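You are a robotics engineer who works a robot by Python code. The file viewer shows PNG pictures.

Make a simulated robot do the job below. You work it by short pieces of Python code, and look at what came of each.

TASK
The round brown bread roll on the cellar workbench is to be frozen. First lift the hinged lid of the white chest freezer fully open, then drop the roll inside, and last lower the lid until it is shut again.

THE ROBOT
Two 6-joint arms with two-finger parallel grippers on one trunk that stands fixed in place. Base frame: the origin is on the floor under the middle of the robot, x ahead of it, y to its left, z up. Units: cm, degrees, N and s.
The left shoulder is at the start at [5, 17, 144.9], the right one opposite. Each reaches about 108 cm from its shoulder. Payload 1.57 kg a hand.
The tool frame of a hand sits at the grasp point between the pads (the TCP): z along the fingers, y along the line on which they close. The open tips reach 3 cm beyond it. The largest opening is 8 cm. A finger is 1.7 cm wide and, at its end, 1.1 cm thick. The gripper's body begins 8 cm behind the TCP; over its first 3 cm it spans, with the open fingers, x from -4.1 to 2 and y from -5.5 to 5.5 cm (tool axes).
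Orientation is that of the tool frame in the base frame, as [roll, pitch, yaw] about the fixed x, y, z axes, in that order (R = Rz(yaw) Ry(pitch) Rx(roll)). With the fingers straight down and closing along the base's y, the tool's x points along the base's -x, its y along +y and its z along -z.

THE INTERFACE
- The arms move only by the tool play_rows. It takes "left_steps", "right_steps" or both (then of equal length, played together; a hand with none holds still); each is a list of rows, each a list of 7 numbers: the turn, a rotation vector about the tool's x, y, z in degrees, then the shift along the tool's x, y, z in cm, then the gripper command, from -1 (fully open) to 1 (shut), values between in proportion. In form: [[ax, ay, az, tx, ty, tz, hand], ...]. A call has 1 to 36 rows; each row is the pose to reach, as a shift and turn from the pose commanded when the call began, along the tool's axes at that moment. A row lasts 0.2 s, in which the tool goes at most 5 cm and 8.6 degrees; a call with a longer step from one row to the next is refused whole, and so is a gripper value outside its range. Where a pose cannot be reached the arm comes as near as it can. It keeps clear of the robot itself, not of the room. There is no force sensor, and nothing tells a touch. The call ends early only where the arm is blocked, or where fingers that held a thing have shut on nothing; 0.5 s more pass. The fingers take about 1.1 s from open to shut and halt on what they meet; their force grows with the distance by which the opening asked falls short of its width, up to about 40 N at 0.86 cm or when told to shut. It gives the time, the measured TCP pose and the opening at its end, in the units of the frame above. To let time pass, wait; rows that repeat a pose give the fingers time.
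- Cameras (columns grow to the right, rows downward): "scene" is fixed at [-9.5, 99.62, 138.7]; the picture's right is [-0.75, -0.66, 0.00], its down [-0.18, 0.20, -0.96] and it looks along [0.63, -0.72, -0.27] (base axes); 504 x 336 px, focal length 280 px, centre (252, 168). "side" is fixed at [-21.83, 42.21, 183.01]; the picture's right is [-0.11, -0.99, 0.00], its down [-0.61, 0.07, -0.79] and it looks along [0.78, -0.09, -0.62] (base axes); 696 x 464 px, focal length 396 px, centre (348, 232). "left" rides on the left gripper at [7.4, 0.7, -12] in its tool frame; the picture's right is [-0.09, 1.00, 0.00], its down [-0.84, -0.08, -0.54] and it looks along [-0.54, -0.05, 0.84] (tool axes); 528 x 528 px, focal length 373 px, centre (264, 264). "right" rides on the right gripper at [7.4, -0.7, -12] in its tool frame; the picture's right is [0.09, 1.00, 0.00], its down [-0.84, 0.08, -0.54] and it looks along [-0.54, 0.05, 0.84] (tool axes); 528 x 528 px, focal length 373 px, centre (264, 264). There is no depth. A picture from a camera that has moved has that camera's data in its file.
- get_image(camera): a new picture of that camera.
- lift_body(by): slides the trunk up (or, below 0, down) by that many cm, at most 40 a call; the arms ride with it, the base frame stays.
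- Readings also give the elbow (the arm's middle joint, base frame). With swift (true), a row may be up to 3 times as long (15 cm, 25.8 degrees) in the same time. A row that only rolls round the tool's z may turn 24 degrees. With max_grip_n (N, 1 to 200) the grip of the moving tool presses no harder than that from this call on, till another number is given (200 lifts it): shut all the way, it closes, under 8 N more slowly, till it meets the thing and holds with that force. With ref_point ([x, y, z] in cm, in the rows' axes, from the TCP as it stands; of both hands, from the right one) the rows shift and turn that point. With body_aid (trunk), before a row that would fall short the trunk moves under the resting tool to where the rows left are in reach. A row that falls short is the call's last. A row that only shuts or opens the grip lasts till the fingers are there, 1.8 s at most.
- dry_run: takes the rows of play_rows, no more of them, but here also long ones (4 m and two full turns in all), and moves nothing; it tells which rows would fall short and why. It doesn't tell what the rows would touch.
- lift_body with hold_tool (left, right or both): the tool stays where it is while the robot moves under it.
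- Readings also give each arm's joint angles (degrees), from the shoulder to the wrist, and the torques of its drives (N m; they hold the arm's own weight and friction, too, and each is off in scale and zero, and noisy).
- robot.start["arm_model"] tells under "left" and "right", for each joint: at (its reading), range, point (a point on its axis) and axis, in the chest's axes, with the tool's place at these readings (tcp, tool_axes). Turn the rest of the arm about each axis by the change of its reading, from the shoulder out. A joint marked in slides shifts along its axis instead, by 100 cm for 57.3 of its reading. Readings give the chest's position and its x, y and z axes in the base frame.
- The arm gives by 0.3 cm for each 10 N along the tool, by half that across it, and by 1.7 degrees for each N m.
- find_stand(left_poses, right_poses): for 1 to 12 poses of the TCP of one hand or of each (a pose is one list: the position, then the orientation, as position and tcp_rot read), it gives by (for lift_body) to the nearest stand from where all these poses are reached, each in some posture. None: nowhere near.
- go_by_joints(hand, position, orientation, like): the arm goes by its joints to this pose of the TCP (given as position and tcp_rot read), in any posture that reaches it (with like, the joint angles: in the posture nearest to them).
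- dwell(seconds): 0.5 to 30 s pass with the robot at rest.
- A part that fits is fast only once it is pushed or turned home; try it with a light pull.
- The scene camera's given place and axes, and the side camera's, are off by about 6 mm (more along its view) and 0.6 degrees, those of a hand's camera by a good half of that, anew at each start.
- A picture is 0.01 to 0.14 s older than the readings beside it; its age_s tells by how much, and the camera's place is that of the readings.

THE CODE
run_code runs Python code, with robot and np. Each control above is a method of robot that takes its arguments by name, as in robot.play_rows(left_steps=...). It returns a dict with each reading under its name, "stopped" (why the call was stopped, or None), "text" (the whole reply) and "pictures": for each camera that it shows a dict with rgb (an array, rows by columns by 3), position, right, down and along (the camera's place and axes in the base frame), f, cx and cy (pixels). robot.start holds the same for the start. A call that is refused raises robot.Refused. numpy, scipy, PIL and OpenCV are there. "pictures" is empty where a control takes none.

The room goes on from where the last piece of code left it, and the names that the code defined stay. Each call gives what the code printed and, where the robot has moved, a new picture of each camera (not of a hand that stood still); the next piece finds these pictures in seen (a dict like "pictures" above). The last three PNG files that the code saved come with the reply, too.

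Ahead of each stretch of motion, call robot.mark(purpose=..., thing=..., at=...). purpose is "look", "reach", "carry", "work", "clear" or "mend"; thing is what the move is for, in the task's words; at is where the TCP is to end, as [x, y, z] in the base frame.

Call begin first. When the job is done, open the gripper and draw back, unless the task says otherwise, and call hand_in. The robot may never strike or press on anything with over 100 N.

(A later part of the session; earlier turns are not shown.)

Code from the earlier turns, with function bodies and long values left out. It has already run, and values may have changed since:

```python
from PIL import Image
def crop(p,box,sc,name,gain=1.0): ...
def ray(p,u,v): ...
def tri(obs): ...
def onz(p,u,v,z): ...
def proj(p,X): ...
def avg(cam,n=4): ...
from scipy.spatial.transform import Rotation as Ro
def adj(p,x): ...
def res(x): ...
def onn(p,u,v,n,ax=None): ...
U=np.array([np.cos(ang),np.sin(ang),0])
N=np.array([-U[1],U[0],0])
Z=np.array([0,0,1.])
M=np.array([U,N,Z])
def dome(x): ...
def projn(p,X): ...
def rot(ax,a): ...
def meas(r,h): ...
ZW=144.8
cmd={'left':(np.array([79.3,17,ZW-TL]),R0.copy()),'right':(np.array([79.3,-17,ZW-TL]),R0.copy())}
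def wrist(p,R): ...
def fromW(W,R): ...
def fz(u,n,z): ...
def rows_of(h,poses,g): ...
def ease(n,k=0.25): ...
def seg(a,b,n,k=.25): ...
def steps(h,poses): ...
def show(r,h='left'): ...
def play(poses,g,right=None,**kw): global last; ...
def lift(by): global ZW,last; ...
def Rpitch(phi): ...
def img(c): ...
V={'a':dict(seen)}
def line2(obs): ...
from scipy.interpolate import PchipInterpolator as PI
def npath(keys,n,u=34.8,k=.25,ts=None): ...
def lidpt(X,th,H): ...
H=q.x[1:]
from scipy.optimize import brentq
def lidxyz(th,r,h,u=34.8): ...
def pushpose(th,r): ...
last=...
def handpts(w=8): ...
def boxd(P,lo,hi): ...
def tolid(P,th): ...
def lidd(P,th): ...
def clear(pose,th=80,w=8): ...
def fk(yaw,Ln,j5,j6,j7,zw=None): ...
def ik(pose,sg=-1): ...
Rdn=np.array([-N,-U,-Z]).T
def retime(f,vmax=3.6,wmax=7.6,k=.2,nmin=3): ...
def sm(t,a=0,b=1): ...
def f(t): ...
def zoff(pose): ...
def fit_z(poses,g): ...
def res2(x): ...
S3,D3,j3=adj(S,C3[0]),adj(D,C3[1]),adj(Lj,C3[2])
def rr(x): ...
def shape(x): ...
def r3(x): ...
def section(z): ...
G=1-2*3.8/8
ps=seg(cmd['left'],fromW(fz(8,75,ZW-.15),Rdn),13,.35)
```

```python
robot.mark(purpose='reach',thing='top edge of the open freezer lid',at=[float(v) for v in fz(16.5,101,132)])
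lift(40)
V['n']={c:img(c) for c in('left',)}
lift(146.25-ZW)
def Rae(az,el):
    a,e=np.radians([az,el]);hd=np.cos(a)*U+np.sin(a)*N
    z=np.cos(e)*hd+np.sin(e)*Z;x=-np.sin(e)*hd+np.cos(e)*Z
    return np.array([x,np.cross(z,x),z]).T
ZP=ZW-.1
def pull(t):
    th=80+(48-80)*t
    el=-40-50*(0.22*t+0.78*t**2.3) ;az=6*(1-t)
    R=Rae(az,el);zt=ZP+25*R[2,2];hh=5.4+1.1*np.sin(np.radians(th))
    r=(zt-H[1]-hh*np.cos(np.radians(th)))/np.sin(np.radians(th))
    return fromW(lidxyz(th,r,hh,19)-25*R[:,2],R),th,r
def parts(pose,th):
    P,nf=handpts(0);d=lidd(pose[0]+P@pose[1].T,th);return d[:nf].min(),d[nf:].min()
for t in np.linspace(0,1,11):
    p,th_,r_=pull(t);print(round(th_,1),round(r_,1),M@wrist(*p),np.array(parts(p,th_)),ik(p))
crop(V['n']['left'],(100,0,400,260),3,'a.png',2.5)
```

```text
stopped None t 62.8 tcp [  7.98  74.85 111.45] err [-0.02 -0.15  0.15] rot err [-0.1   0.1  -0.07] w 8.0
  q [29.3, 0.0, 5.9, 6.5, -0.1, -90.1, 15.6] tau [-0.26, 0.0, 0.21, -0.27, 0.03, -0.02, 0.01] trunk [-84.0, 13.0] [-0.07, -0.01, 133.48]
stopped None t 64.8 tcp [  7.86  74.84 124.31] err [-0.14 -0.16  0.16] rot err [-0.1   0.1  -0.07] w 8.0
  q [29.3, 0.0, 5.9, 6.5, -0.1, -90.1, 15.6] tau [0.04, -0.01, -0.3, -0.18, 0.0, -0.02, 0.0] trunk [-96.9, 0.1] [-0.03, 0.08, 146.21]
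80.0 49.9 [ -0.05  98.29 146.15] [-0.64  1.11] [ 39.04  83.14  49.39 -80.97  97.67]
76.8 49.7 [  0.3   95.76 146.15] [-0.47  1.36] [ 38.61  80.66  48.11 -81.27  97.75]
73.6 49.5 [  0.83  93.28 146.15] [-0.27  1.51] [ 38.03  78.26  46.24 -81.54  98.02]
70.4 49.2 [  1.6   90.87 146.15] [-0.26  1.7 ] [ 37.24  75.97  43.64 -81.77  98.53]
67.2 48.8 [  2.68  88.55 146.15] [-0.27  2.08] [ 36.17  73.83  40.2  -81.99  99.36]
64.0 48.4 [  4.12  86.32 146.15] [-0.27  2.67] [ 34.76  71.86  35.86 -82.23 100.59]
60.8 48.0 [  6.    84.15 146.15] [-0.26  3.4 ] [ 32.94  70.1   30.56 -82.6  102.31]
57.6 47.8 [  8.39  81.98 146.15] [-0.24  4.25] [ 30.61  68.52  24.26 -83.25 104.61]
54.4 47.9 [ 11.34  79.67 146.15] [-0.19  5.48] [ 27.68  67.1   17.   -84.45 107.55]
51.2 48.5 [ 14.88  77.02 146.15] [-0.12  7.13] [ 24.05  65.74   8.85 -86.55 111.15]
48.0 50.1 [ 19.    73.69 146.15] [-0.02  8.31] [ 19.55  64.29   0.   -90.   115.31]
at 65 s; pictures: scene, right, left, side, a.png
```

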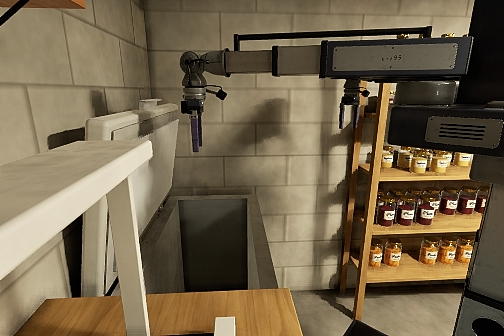

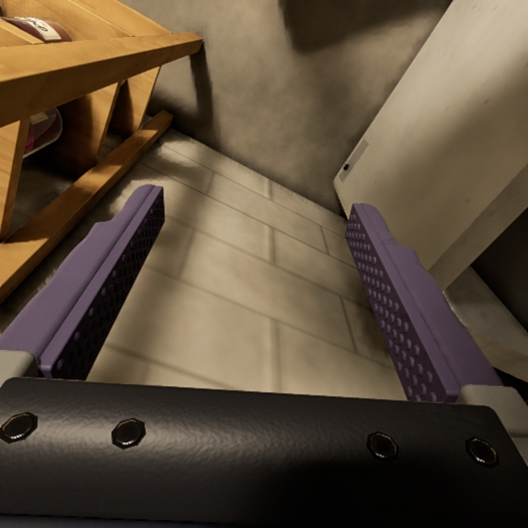

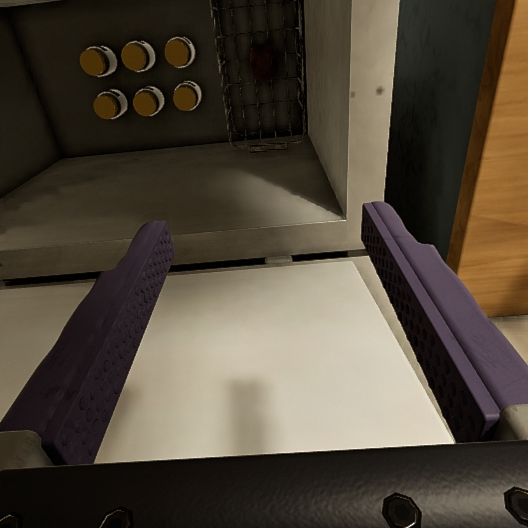

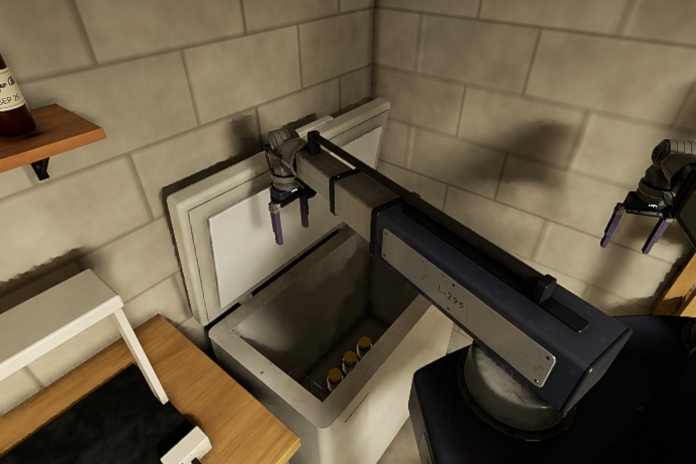

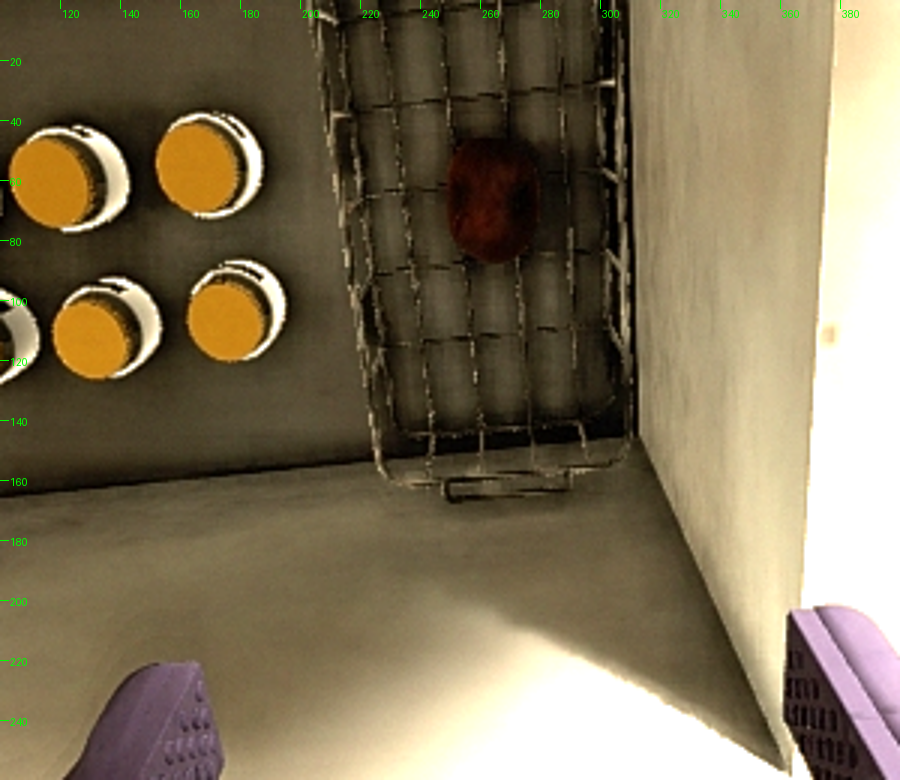

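```python
from PIL import ImageDraw
def overlay(name,p,cam,th,box,sc):
    crop(p,box,sc,name,1.3);im=Image.open(name);d=ImageDraw.Draw(im)
    for u0,u1,n_,z_ in((-9.7,79.5,49.6,85.1),(-9.7,79.5,49.6,79.8),(23,46.5,46.2,83.3),(23,46.5,46.3,80.8)):
        for u in np.linspace(u0,u1,8):
            a=(proj(cam,lidpt(fz(u,n_,z_),th,H))-box[:2])*sc;d.ellipse([a[0]-2,a[1]-2,a[0]+2,a[1]+2],fill=(255,0,0))
    im.save(name)
overlay('a.png',V['h']['scene'],S3,80,(70,85,200,160),9)
p0=pull(0)[0];Wp=M@wrist(*p0)
keys=np.array([[8,75,-90,-90],[4,82,-35,-52],[-1,91,-3,-20],[-2,97.3,9,-19],[-.6,99.0,9,-35],[Wp[0],Wp[1]+1.1,6.5,-40]])
fA=PI([0,.3,.58,.75,.92,1],keys)
def f(t):
    k=fA(t);return fromW(fz(k[0],k[1],ZP),Rae(k[2],k[3]))
psA,tt=retime(f,vmax=3.2,wmax=7,k=.18);print(len(psA),steps('left',psA))
gA=np.minimum(1,-1+2*np.arange(1,len(psA)+1)/8)
for t in np.linspace(0,1,26):
    p=f(t);c=clear(p,80,0);print(M@p[0],c[[0,2,4]],ik(p))
```

```text
29 (np.float64(3.1068421154976162), np.float64(6.794720540929618))
[  8.    75.   124.15] [13.89 34.31 30.4 ] [ 29.36  61.67   0.   -90.    15.5 ]
[  7.85  73.77 124.24] [13.62 33.49 29.42] [ 29.95  62.31   2.12 -94.85  23.61]
[  8.23  72.77 124.52] [13.1  33.16 28.52] [ 30.57  62.99   5.49 -98.98  31.6 ]
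[  9.05  72.1  124.97] [12.54 33.09 27.53] [  31.21   63.72    9.89 -102.21   39.49]
[ 10.19  71.84 125.58] [11.93 33.35 26.35] [  31.86   64.51   15.07 -104.43   47.21]
[ 11.54  72.   126.34] [11.22 33.87 25.25] [  32.53   65.34   20.75 -105.63   54.58]
[ 12.98  72.61 127.24] [10.41 34.55 24.22] [  33.2    66.21   26.65 -105.86   61.43]
[ 14.41  73.6  128.26] [ 9.5  34.5  23.25] [  33.88   67.12   32.55 -105.26   67.59]
[ 15.77  74.93 129.43] [ 8.53 33.75 22.31] [  34.58   68.08   38.41 -104.05   72.98]
[ 17.07  76.55 130.9 ] [ 7.57 32.93 21.17] [  35.36   69.09   44.78 -102.43   77.76]
[ 18.21  78.5  132.62] [ 6.53 32.05 19.88] [  36.19   70.18   51.31 -100.34   81.82]
[ 19.06  80.77 134.44] [ 5.41 31.12 18.61] [ 37.01  71.33  57.5  -97.8   85.06]
[ 19.58  83.28 136.16] [ 4.79 30.34 17.35] [ 37.78  72.55  62.89 -94.95  87.47]
[ 19.78  85.92 137.57] [ 4.91 29.75 16.11] [ 38.46  73.82  67.03 -91.96  89.17]
[ 19.74  88.6  138.45] [ 4.47 29.37 14.65] [ 38.99  75.13  69.51 -88.96  90.39]
[ 19.52  91.31 138.7 ] [ 2.13 29.2  12.64] [ 39.38  76.53  70.15 -85.98  91.45]
[ 19.22  94.39 138.82] [ 1.62 29.19 10.13] [ 39.74  78.2   70.38 -82.74  92.58]
[ 18.89  97.36 138.92] [ 1.76 29.32  7.59] [ 40.05  79.89  70.49 -79.77  93.6 ]
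[ 18.62  99.64 138.97] [ 3.28 29.54  5.62] [ 40.26  81.3   70.5  -77.73  94.3 ]
[ 18.54 100.7  138.94] [ 4.22 29.76  4.64] [ 40.33  82.14  70.38 -77.22  94.51]
[ 18.42 101.18 138.06] [ 3.65 30.08  4.13] [ 40.22  82.68  67.86 -77.32  95.1 ]
[ 18.11 101.49 136.48] [ 2.51 30.49  3.76] [ 39.98  83.13  63.26 -77.55  96.2 ]
[ 17.65 101.68 134.8 ] [ 1.95 30.96  3.5 ] [ 39.7   83.5   58.17 -77.9   97.42]
[ 17.2  101.82 133.53] [ 1.31 31.38  3.29] [ 39.47  83.8   54.14 -78.25  98.38]
[ 16.91 101.69 132.69] [ 1.05 31.74  3.29] [ 39.29  84.05  51.48 -79.17  98.51]
[ 16.7  101.29 132.01] [ 0.58 32.09  3.49] [ 39.12  84.24  49.35 -80.65  97.95]
at 65 s; pictures: a.png
```

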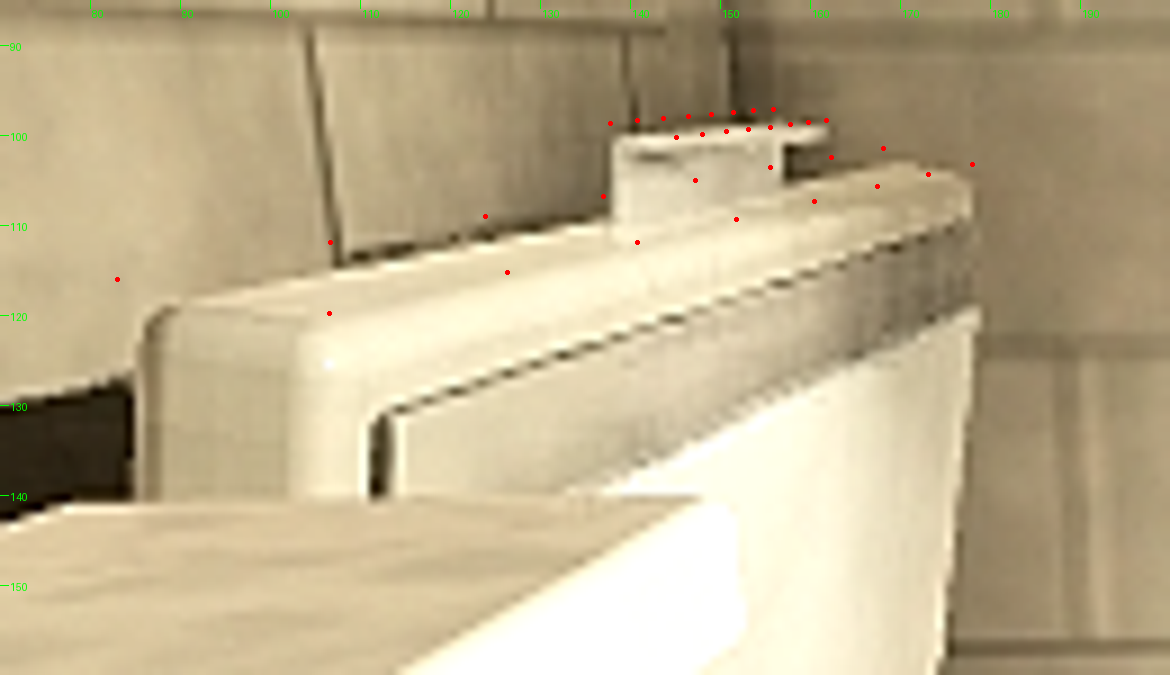

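```python
def pull(t):
    th=80+(48-80)*t
    el=-41-49*(0.2*t+0.8*t**2.5) ;az=6*(1-t)
    R=Rae(az,el);zt=ZP+25*R[2,2];hh=5.4+1.1*np.sin(np.radians(th))
    r=(zt-H[1]-hh*np.cos(np.radians(th)))/np.sin(np.radians(th))
    return fromW(lidxyz(th,r,hh,17.5)-25*R[:,2],R),th,r
Wp=M@wrist(*pull(0)[0])
keys=np.array([[8,75,-90,-90],[3,82,-32,-54],[-2.5,91,-3,-20],[-3.5,97.3,9,-19],[-2,99.0,9,-35],[Wp[0],Wp[1]+1.1,6.5,-41]])
fA=PI([0,.3,.58,.75,.92,1],keys)
psA,tt=retime(f,vmax=3.2,wmax=7,k=.18)
gA=np.minimum(1,-1+2*np.arange(1,len(psA)+1)/8)
print(np.array([clear(p,80,0) for p in psA])[:,0])
robot.mark(purpose='reach',thing='top edge of the open freezer lid',at=[float(v) for v in psA[-1][0]])
r=play(fit_z(psA,gA),gA)
```

```text
[13.86 13.76 13.62 13.43 13.09 12.64 12.17 11.67 11.12 10.5   9.79  8.99
  8.11  7.29  6.4   5.43  4.72  4.69  5.01  3.14  2.84  3.01  4.33  2.69
  1.94  1.28  0.97  0.68  0.59]
z window [-0.2 -0.1 -0.   0.1]
stopped None t 70.9 tcp [ 15.16 101.12 131.76] err [-0.08 -0.24  0.09] rot err [-0.01  0.1   0.23] w 0.01
  q [39.9, 0.0, 12.3, 12.8, 48.4, -81.3, 97.6] tau [-0.28, -0.03, 0.19, -0.14, 0.54, 0.16, 0.04] trunk [-96.9, 0.1] [0.11, 0.0, 146.29]
at 71 s; pictures: scene, left, side
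```

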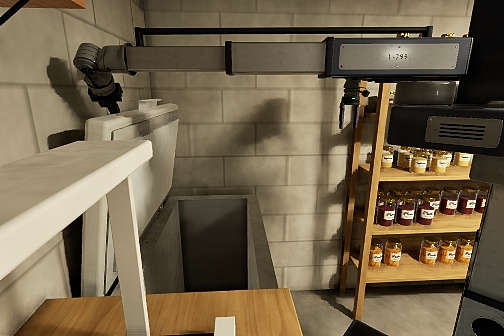

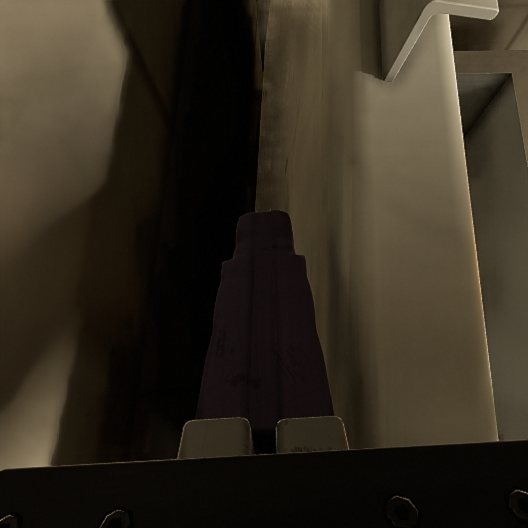

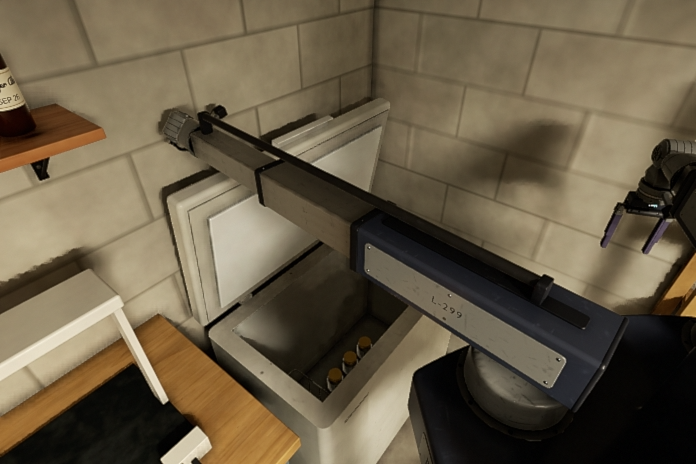

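```python
pc,Rc_=cmd['left'];pa=pull(0)[0]
def f(t):
    p,R=pull(t)[0];w=max(0,1-t/.15)
    return (p+(pc-pa[0])*w,R@Ro.from_rotvec(Ro.from_matrix(pa[1].T@Rc_).as_rotvec()*w).as_matrix())
psB,tt=retime(f,vmax=1.9,wmax=5,k=.25);print(len(psB),steps('left',psB))
robot.mark(purpose='work',thing='lid of the chest freezer (lower it)',at=[float(v) for v in psB[-1][0]])
r=play(fit_z(psB,1),1)
overlay('a.png',img('scene'),S3,48,(90,50,270,220),6)
```

```text
22 (np.float64(1.817169846186555), np.float64(4.782198459214888))
z window [-0.2 -0.1 -0. ]
stopped None t 75.6 tcp [ 17.52  73.72 124.18] err [0.02 0.03 0.13] rot err [ 0.8  -0.1  -0.06] w 0.01
  q [20.7, 0.0, 6.5, 6.9, -0.3, -89.3, 114.1] tau [-2.79, -0.01, -5.68, -4.91, 0.72, -1.37, 0.04] trunk [-96.9, 0.1] [0.16, 0.01, 146.29]
at 76 s; pictures: scene, left, side, a.png
```

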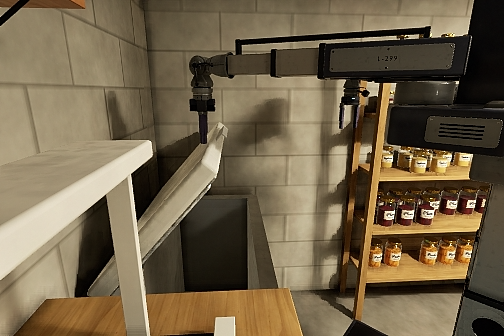

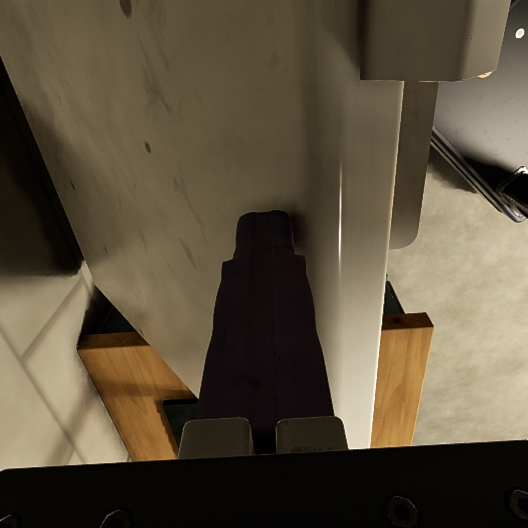

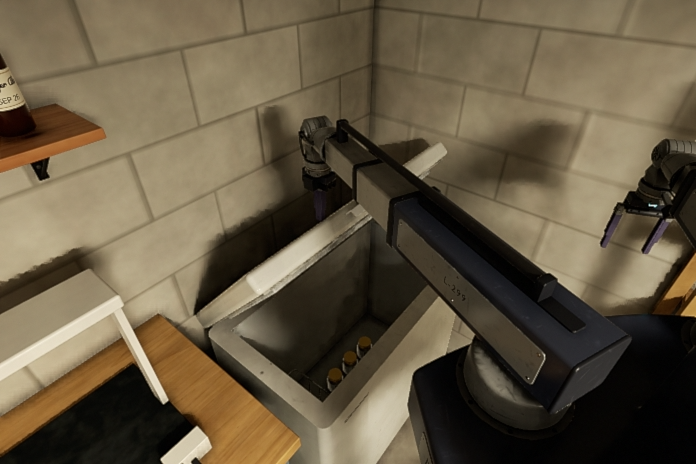

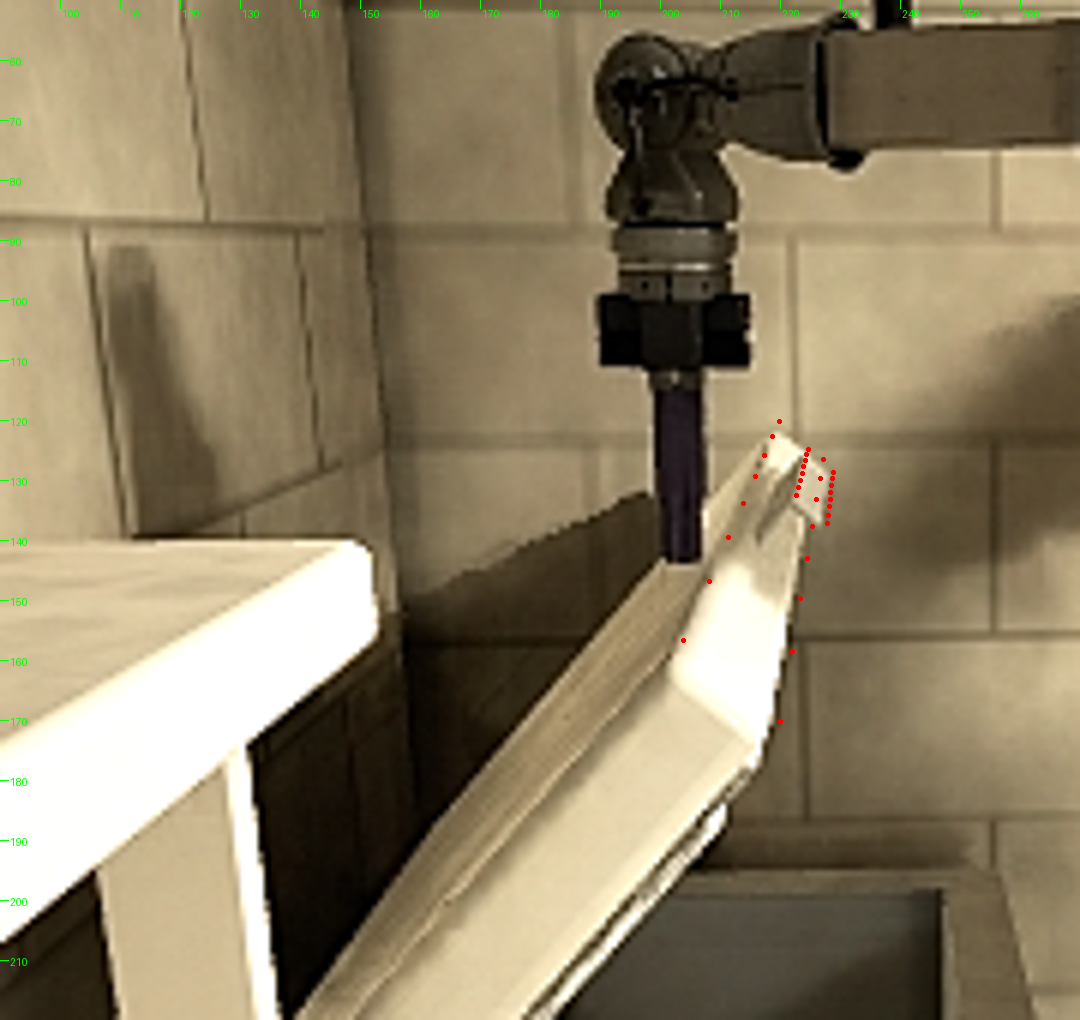

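```python
robot.mark(purpose='work',thing='lid of the chest freezer (lower it until shut)',at=[float(v) for v in cmd['left'][0]-Z*36.6])
r=lift(-35.2)
V['o']={c:img(c) for c in('left','side','scene')}
crop(V['o']['side'],(185,190,485,450),5,'a.png',1.4)
```

```text
stopped the arm was blocked; the commanded pose is now the measured one t 76.8 tcp [ 17.36  73.71 122.05] err [-0.14  0.03 33.2 ] rot err [ 0.2  -0.1   0.03] w 1.06
  q [20.8, 0.0, 6.5, 7.0, 0.0, -89.7, 114.1] tau [-1.94, -0.02, -7.35, -6.44, 0.77, -1.73, -0.03] trunk [-94.5, 2.5] [0.19, 0.09, 144.02]
clock: 76.8
left_position: [64.49, 39.7, 122.05]
left_tcp_rot: [-179.8, -0.1, -45.1]
left_grip_width: 1.06
left_joint angles: [20.8, 0.0, 6.5, 7.0, 0.0, -89.7, 114.1]
left_joint torques: [-1.94, -0.02, -7.35, -6.44, 0.77, -1.73, -0.03]
left_elbow: [55.18, 36.01, 144.09]
right_position: [44.11, -32.63, 122.06]
right_tcp_rot: [-179.9, -0.2, 158.1]
right_grip_width: 8.0
right_joint angles: [21.9, 0.0, 0.1, 1.1, -0.1, -90.2, 0.0]
right_joint torques: [0.32, 0.0, -0.03, -0.07, 0.06, 0.0, -0.03]
right_elbow: [34.63, -28.95, 144.0]
trunk travel left (down, up): [-94.5, 2.5]
chest position: [0.19, 0.09, 144.02]
chest axes: [[1.0, 0.0001, -0.0004], [-0.0001, 1.0, -0.0004], [0.0004, 0.0004, 1.0]]
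stopped: the arm was blocked; the commanded pose is now the measured one
Traceback (most recent call last):
  File "code41", line 2, in <module>
    r=lift(-35.2)
  File "code11", line 42, in lift
    if last['stopped']: print(last['text']);raise RuntimeError('stopped')
                                            ^^^^^^^^^^^^^^^^^^^^^^^^^^^^^
RuntimeError: stopped
at 77 s; pictures: scene, right, left, side
```

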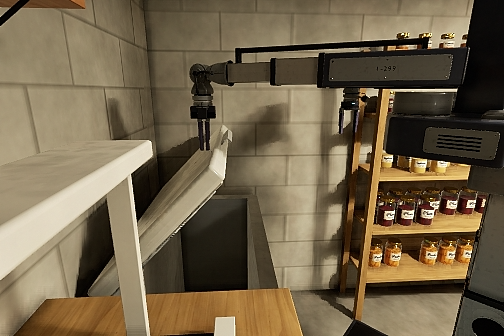

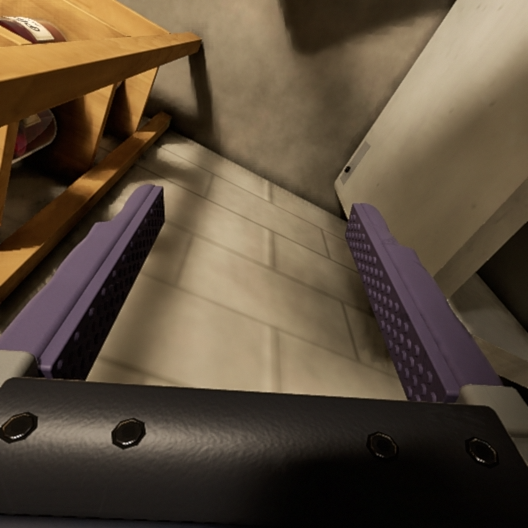

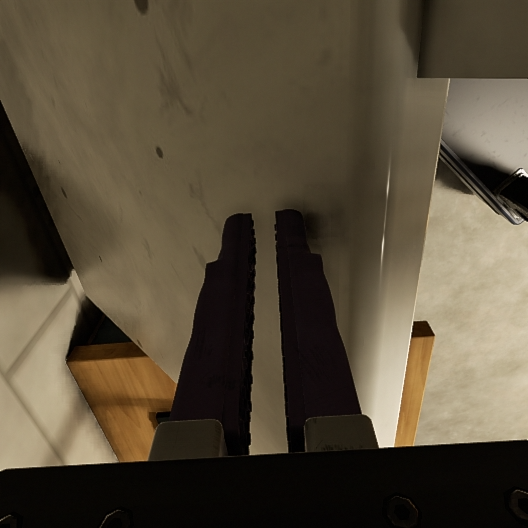

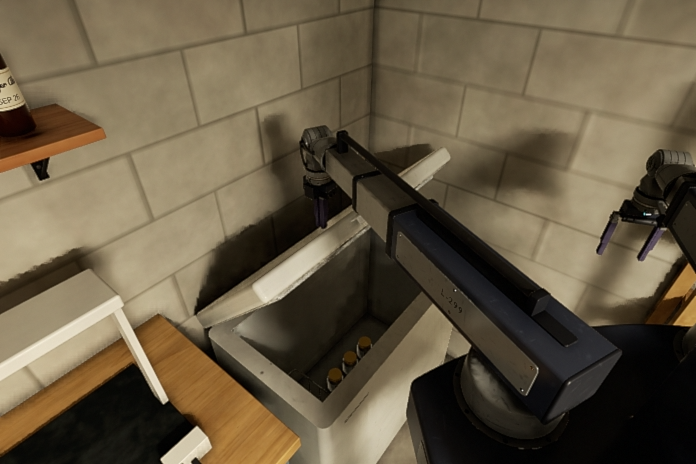

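```python
rs=last
q=robot.get_image(camera='left');print(q['text'])
crop(q['pictures']['left'],(150,130,450,400),4,'b.png',1.8)
overlay('a.png',img('scene'),S3,45,(90,50,270,220),6)
P,nf=handpts(1.06);p,R=meas(rs,'left')
for t in(43,44,45,46,47):print(t,lidd(p+P@R.T,t).min())
```

```text
taken
43 2.5075775833161487
44 1.649986116983527
45 0.7902405571874453
46 -0.07139720924600113
47 -0.9346647191063369
at 77 s; pictures: b.png, a.png
```

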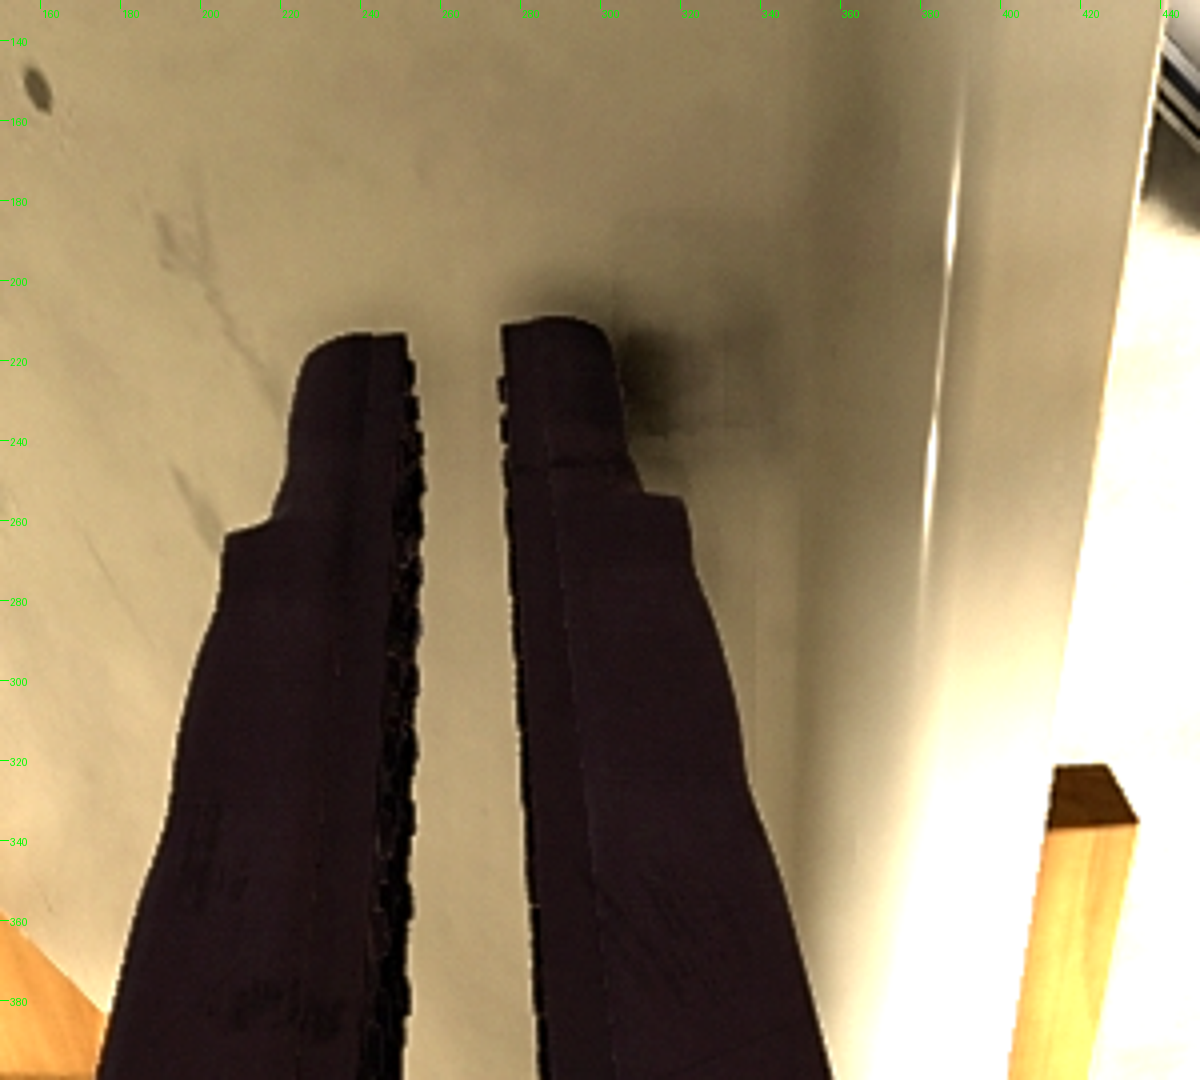

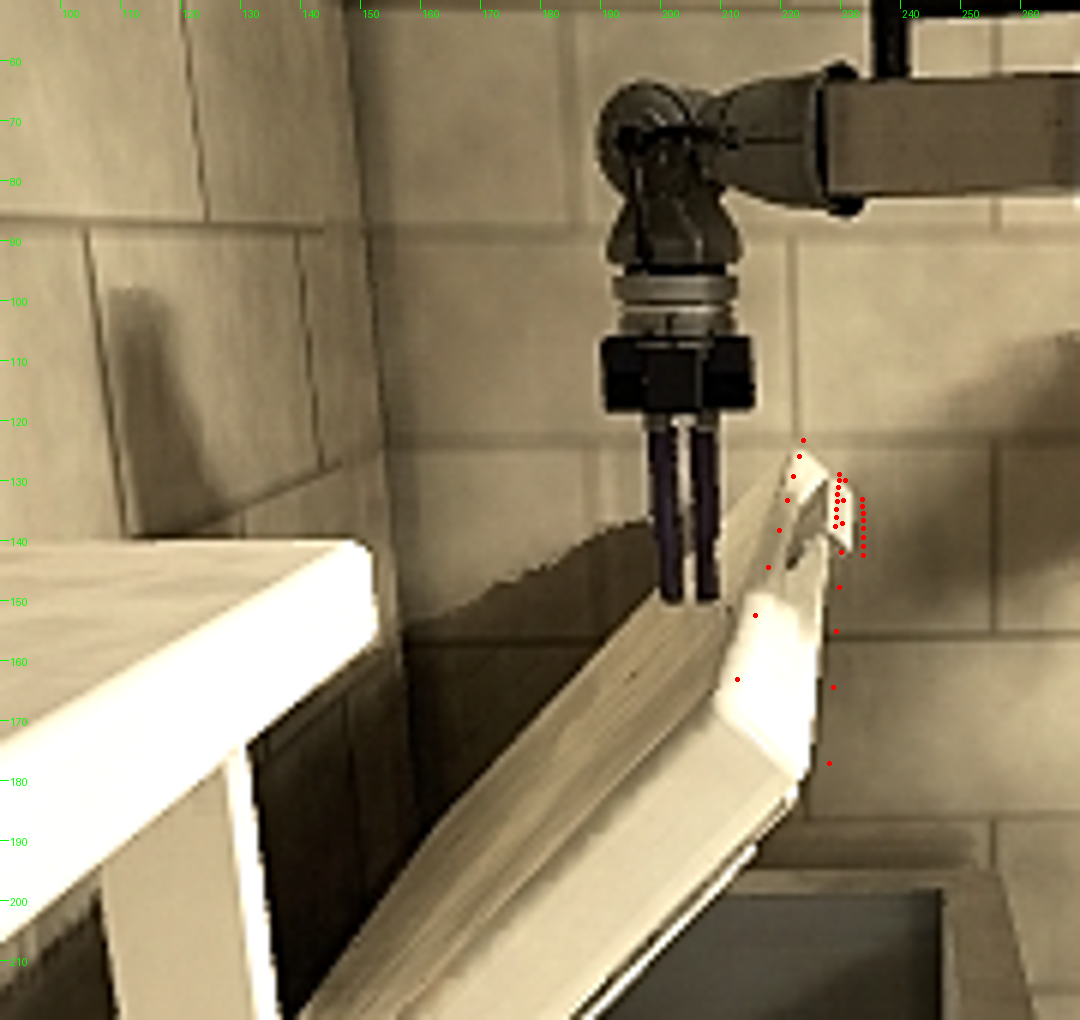

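```python
ZW=144.0
cmd['left']=meas(rs,'left');cmd['right']=meas(rs,'right')
GW=1-2*1.5/8
def Rel(el): return rot(U,el+90)@Rdn
FP=np.array([[x,0,z] for x in(-.85,.85) for z in np.linspace(-8,2.95,111)])
UC=33.
def ontop(th,el,zw,r=48.8):
    R=Rel(el);zt=zw+25*R[2,2];t=np.radians(th)
    n=H[0]-(r-(zt-H[1])*np.sin(t))/np.cos(t)
    return fromW(fz(UC,n,zt)-25*R[:,2],R)
def press(th,zw,gap=0.):
    def d(el):
        p=ontop(th,el,zw);return lidd(p[0]+FP@p[1].T,th).min()-gap
    el=10.
    while d(el-1)>0 and el>-89:el-=1
    el=brentq(d,el-1,el) if d(el-1)<=0 else -90
    return ontop(th,el,zw),el
for zw,ths in((127.4,(45.6,40,35,30,25,22,21.5)),(109.0,(22,15,10,5,2,0))):
    p,el=press(ths[0],zw,1.5);print('hover',el,M@wrist(*p),ik(p))
    for t in ths:
        p,el=press(t,zw);print(t,round(el,1),M@wrist(*p),np.array(parts(p,t)),ik(p))
hov,elh=press(45.6,127.4,1.5)
pc,Rc_=cmd['left'];tip0=M@(pc+3*Rc_[:,2]);tip1=M@(hov[0]+3*hov[1][:,2])
dR=Ro.from_matrix((Rel(-90)@rot(Z,-90)).T@Rc_).as_rotvec();print(np.degrees(dR))
def f(t):
    R=Rel(-90+(elh+90)*t)@rot(Z,-90*(1-t))@Ro.from_rotvec(dR*(1-t)).as_matrix()
    tp=tip0+(tip1-tip0)*sm(t);tp[1]+=3.5*np.sin(np.pi*t**.6)
    W=fz(*tp)-25*R[:,2];W[2]=ZW-.1
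    return fromW(W,R)
psC,tt=retime(f,vmax=3,wmax=7,k=.2);print(len(psC),steps('left',psC))
print(np.array([clear(p,45.6,1.5)[0] for p in psC]));print(ik(psC[0]),ik(psC[len(psC)//2]),ik(psC[-1]))
psC=fit_z(psC,GW)
```

```text
hover -10.375277135233562 [ 33.    52.27 127.4 ] [ -3.64  55.39 -76.26 -49.33  80.95]
45.6 -15.0 [ 33.    50.71 127.4 ] [0.11 0.87] [ -4.87  54.36 -70.67 -51.37  77.65]
40 -25.0 [ 33.    47.31 127.4 ] [0.16 2.53] [ -7.72  52.24 -59.62 -56.57  72.1 ]
35 -35.4 [ 33.    45.83 127.4 ] [-0.    3.53] [ -9.03  51.35 -48.63 -61.31  67.08]
30 -45.5 [ 33.   45.9 127.4] [-0.01  5.11] [ -8.97  51.39 -38.43 -65.56  62.47]
25 -59.2 [ 33.    48.12 127.4 ] [-0.03  7.53] [ -7.02  52.73 -25.13 -71.57  56.03]
22 -72.5 [ 33.    52.05 127.4 ] [-0.04  8.82] [ -3.81  55.24 -13.29 -78.58  50.01]
21.5 -76.1 [ 33.    53.33 127.4 ] [-0.04  9.06] [ -2.83  56.1  -10.34 -80.72  48.53]
hover -5.706177800603225 [ 33.    35.87 109.  ] [-19.07  46.18 -83.65 -64.07  87.22]
22 -9.8 [ 33.    35.39 109.  ] [0.11 2.76] [-19.6   45.98 -79.16 -64.86  85.35]
15 -25.0 [ 33.    34.39 109.  ] [-0.01  4.45] [-20.73  45.56 -62.92 -68.01  79.16]
10 -36.0 [ 33.    35.35 109.  ] [-0.02  6.45] [-19.65  45.96 -51.22 -69.61  74.37]
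5 -49.5 [ 33.    38.23 109.  ] [-0.04  8.47] [-16.49  47.27 -36.9  -71.85  67.46]
2 -60.2 [ 33.    41.58 109.  ] [-0.04  9.28] [-13.05  48.97 -25.88 -74.69  61.45]
0 -70.5 [ 33.    45.42 109.  ] [-0.05 10.02] [ -9.4   51.11 -16.05 -78.75  55.86]
[ 0.2   0.1  -0.03]
22 (np.float64(1.8397662856129517), np.float64(6.835309118731575))
[ 0.26  0.76  1.25  1.77  2.36  2.95  3.58  4.27  5.03  5.87  6.69  7.45
  7.71  7.91  8.17  8.49  8.9   9.42  9.93 10.35 10.63 10.72]
[ 20.99  63.76  -0.09 -89.54 113.62] [  7.27  57.24 -30.64 -56.37  87.05] [ -3.64  55.39 -76.26 -49.33  80.95]
z window [-0.   0.1  0.2]
at 77 s; pictures: scene, side
```

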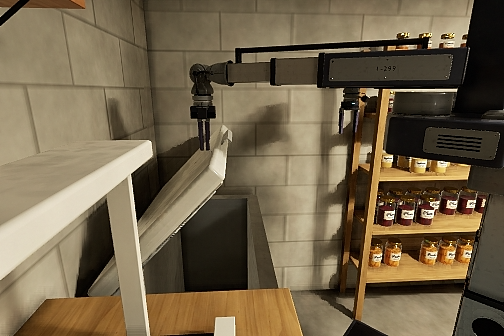

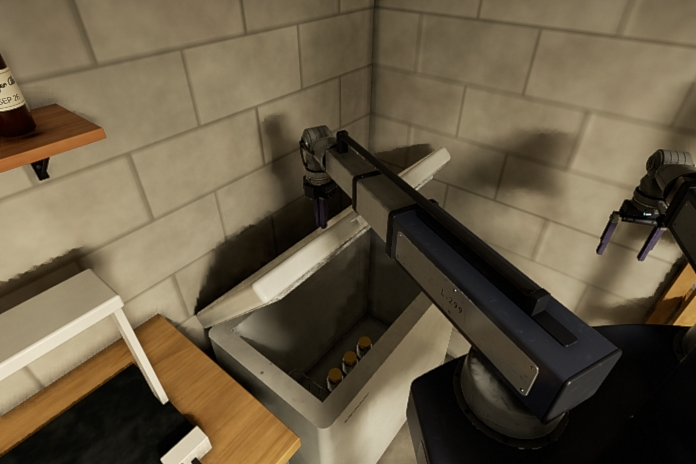

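```python
_ontop=ontop
def ontop(th,el,zw): return _ontop(th,el,zw,r=float(np.interp(th,[30,46],[49,50.1])))
hov,elh=press(45.6,127.4,1.5);tip1=M@(hov[0]+3*hov[1][:,2])
print([np.array(parts(press(t,127.4)[0],t)) for t in(45.6,43,40)],np.array(parts(hov,45.6)))
psC,tt=retime(f,vmax=3,wmax=7,k=.2)
robot.mark(purpose='mend',thing='lid of the chest freezer (new hold on its front edge)',at=[float(v) for v in hov[0]])
r=play(fit_z(psC,GW),GW)
r=lift(127.4-ZW)
```

```text
[array([0.04, 1.98]), array([0.1 , 2.69]), array([0.2 , 3.32])] [1.57 1.39]
z window [-0.   0.1  0.2]
stopped None t 82.3 tcp [ 33.07  72.28 140.18] err [ 0.07 -0.23 -0.23] rot err [-0.3   0.07 -0.07] w 1.53
  q [-5.0, 0.0, 3.9, 4.3, -77.4, -50.5, 81.8] tau [0.28, -0.02, -0.08, 0.06, -0.61, 0.12, 0.0] trunk [-94.5, 2.5] [-0.07, 0.01, 143.96]
stopped None t 84.5 tcp [ 33.16  72.35 123.61] err [ 0.16 -0.16 -0.2 ] rot err [0.   0.1  0.03] w 1.53
  q [-4.9, 0.0, 3.9, 4.3, -77.6, -50.4, 82.0] tau [-0.35, -0.01, 0.06, 0.05, -0.67, 0.15, 0.03] trunk [-77.9, 19.1] [0.04, 0.01, 127.22]
at 85 s; pictures: scene, right, left, side
```

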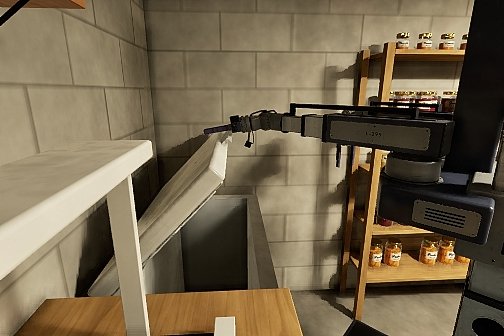

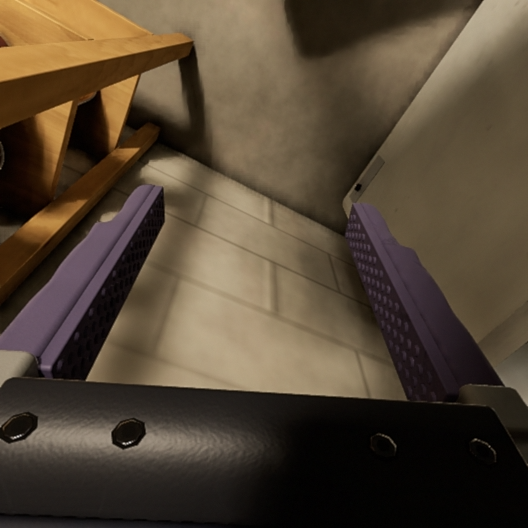

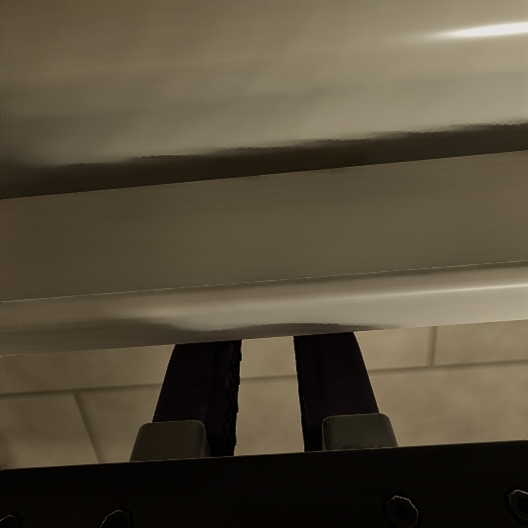

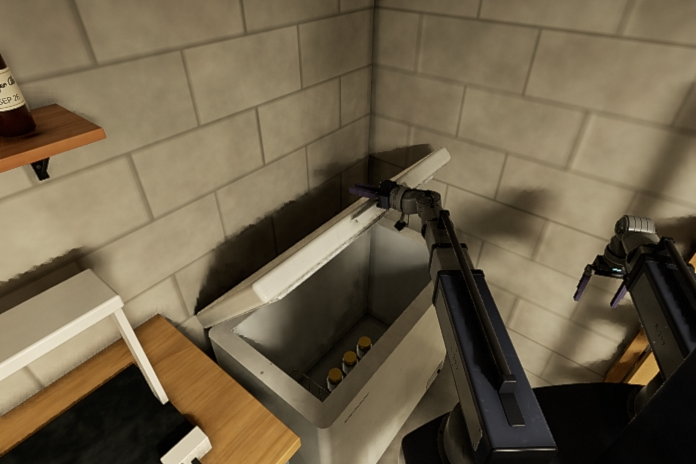

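```python
def swing(ths,zw,extra=None):
    p0=cmd['left'];e0=np.degrees(np.arcsin(p0[1][2,2]))
    ks=[(e0,(M@wrist(*p0))[1])]
    for t in ths:
        p,el=press(t,zw);ks.append((el,(M@wrist(*p))[1]))
    ks=np.array(ks);fi=PI((ks[:,0]-e0)/(ks[-1,0]-e0),ks)
    return retime(lambda t:fromW(fz(UC,fi(t)[1],zw),Rel(fi(t)[0])),vmax=1.8,wmax=6,k=.28)[0]
ps=swing([44,40,35,30,26,23,21.5],127.35)
print(len(ps),steps('left',ps))
robot.mark(purpose='work',thing='lid of the chest freezer (lower it)',at=[float(v) for v in ps[-1][0]])
r=play(fit_z(ps,GW),GW)
overlay('a.png',img('scene'),S3,21.5,(170,100,320,250),7)
```

```text
20 (np.float64(1.7769580198679367), np.float64(5.9232246055983975))
z window [-0.2 -0.1 -0.   0.1  0.2]
stopped None t 88.7 tcp [ 33.08  58.18 105.98] err [ 0.08 -0.18 -0.13] rot err [-0.12 -0.    0.03] w 1.54
  q [-3.5, 0.0, 4.2, 4.6, -11.3, -80.0, 49.3] tau [-0.18, 0.01, -1.78, -1.59, 0.19, -0.5, -0.07] trunk [-77.9, 19.1] [-0.05, 0.01, 127.36]
at 89 s; pictures: scene, left, side, a.png
```

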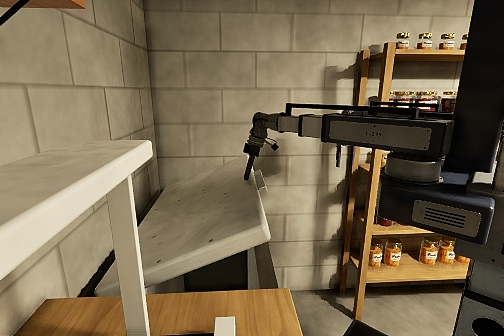

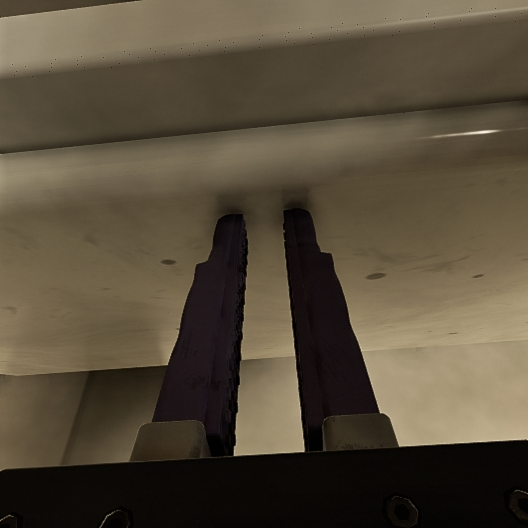

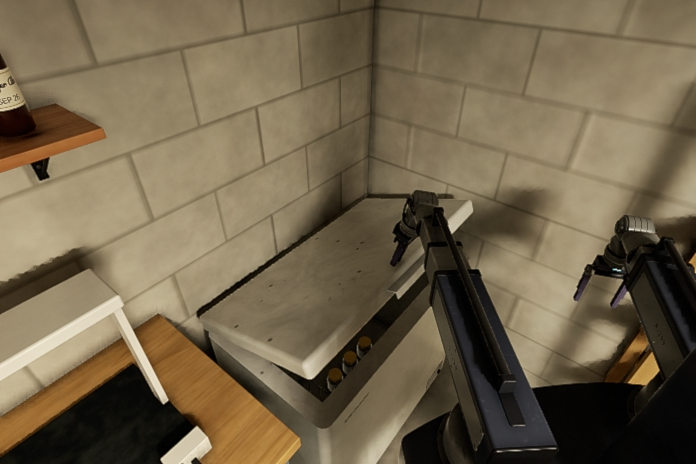

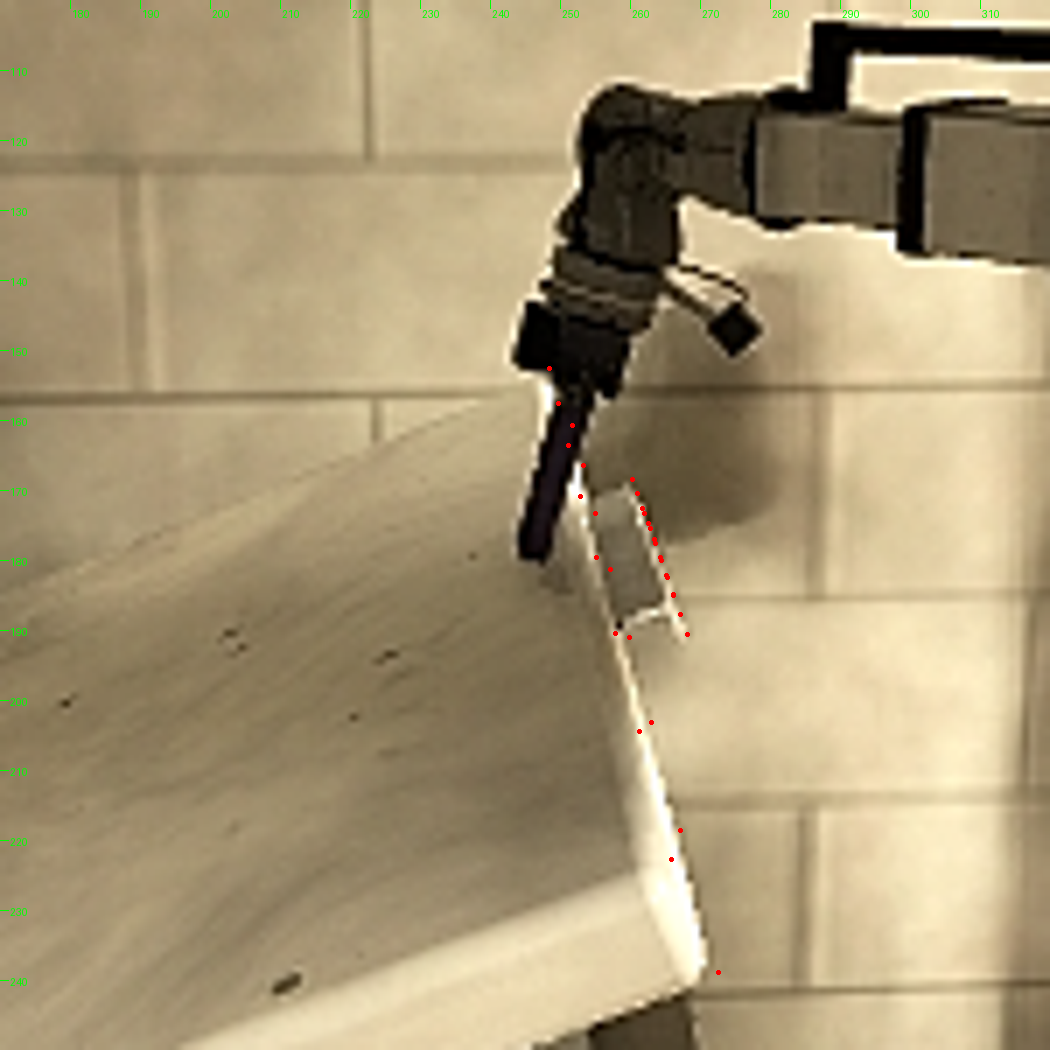

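```python
Z2=108.7
hov,elh=press(21.4,Z2,1.4)
pc,Rc_=cmd['left'];tip0=M@(pc+3*Rc_[:,2]);tip1=M@(hov[0]+3*hov[1][:,2]);e0=np.degrees(np.arcsin(Rc_[2,2]))
def f(t):
    R=Rel(e0+(elh-e0)*t);W=fz(*(tip0+(tip1-tip0)*t))-25*R[:,2];W[2]=127.35
    return fromW(W,R)
ps,tt=retime(f,vmax=3,wmax=7.3,k=.22);print(len(ps),elh,np.array([clear(p,21.4,1.5)[0] for p in ps]))
robot.mark(purpose='reach',thing='front edge of the freezer lid',at=[float(v) for v in hov[0]])
r=play(fit_z(ps,GW),GW)
r=lift(Z2-ZW)
ps=swing([20,15,10,6,3,1,-0.4],Z2-.05)
robot.mark(purpose='work',thing='lid of the chest freezer (lower it until shut)',at=[float(v) for v in ps[-1][0]])
r=play(fit_z(ps,GW),GW)
V['p']={c:img(c) for c in('left','side','scene')}
crop(V['p']['side'],(140,290,380,464),6,'a.png',1.3)
```

```text
13 -6.46537231048167 [ 0.17  0.59  1.49  2.8   4.38  6.23  8.31 10.59 12.92 13.33 13.78 14.11
 14.23]
z window [-0.2 -0.1 -0.   0.1  0.2]
stopped None t 92.2 tcp [ 32.95  57.01 124.71] err [-0.05 -0.19 -0.16] rot err [-0.13 -0.02 -0.16] w 1.53
  q [-19.8, 0.0, 1.5, 1.9, -82.7, -64.7, 86.9] tau [0.18, -0.01, 0.21, 0.03, -0.72, 0.03, -0.02] trunk [-77.9, 19.1] [-0.08, -0.02, 127.36]
stopped None t 94.9 tcp [ 32.93  56.93 106.2 ] err [-0.07 -0.27  0.03] rot err [-0.13 -0.02 -0.16] w 1.53
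  q [-19.8, 0.0, 1.5, 1.9, -82.7, -64.7, 86.9] tau [0.41, 0.0, -0.15, -0.17, -0.68, 0.06, -0.04] trunk [-59.2, 37.8] [0.03, -0.07, 108.63]
z window [-0.2 -0.1 -0.   0.1  0.2]
stopped None t 98.7 tcp [32.87 52.39 88.07] err [-0.13 -0.14  0.15] rot err [ 0.56 -0.   -0.27] w 1.53
  q [-9.8, 0.0, 3.0, 3.3, -16.5, -78.6, 56.1] tau [-1.91, -0.02, -3.66, -3.31, 2.25, -1.93, 0.05] trunk [-59.2, 37.8] [-0.11, -0.17, 108.75]
at 99 s; pictures: scene, right, left, side, a.png
```

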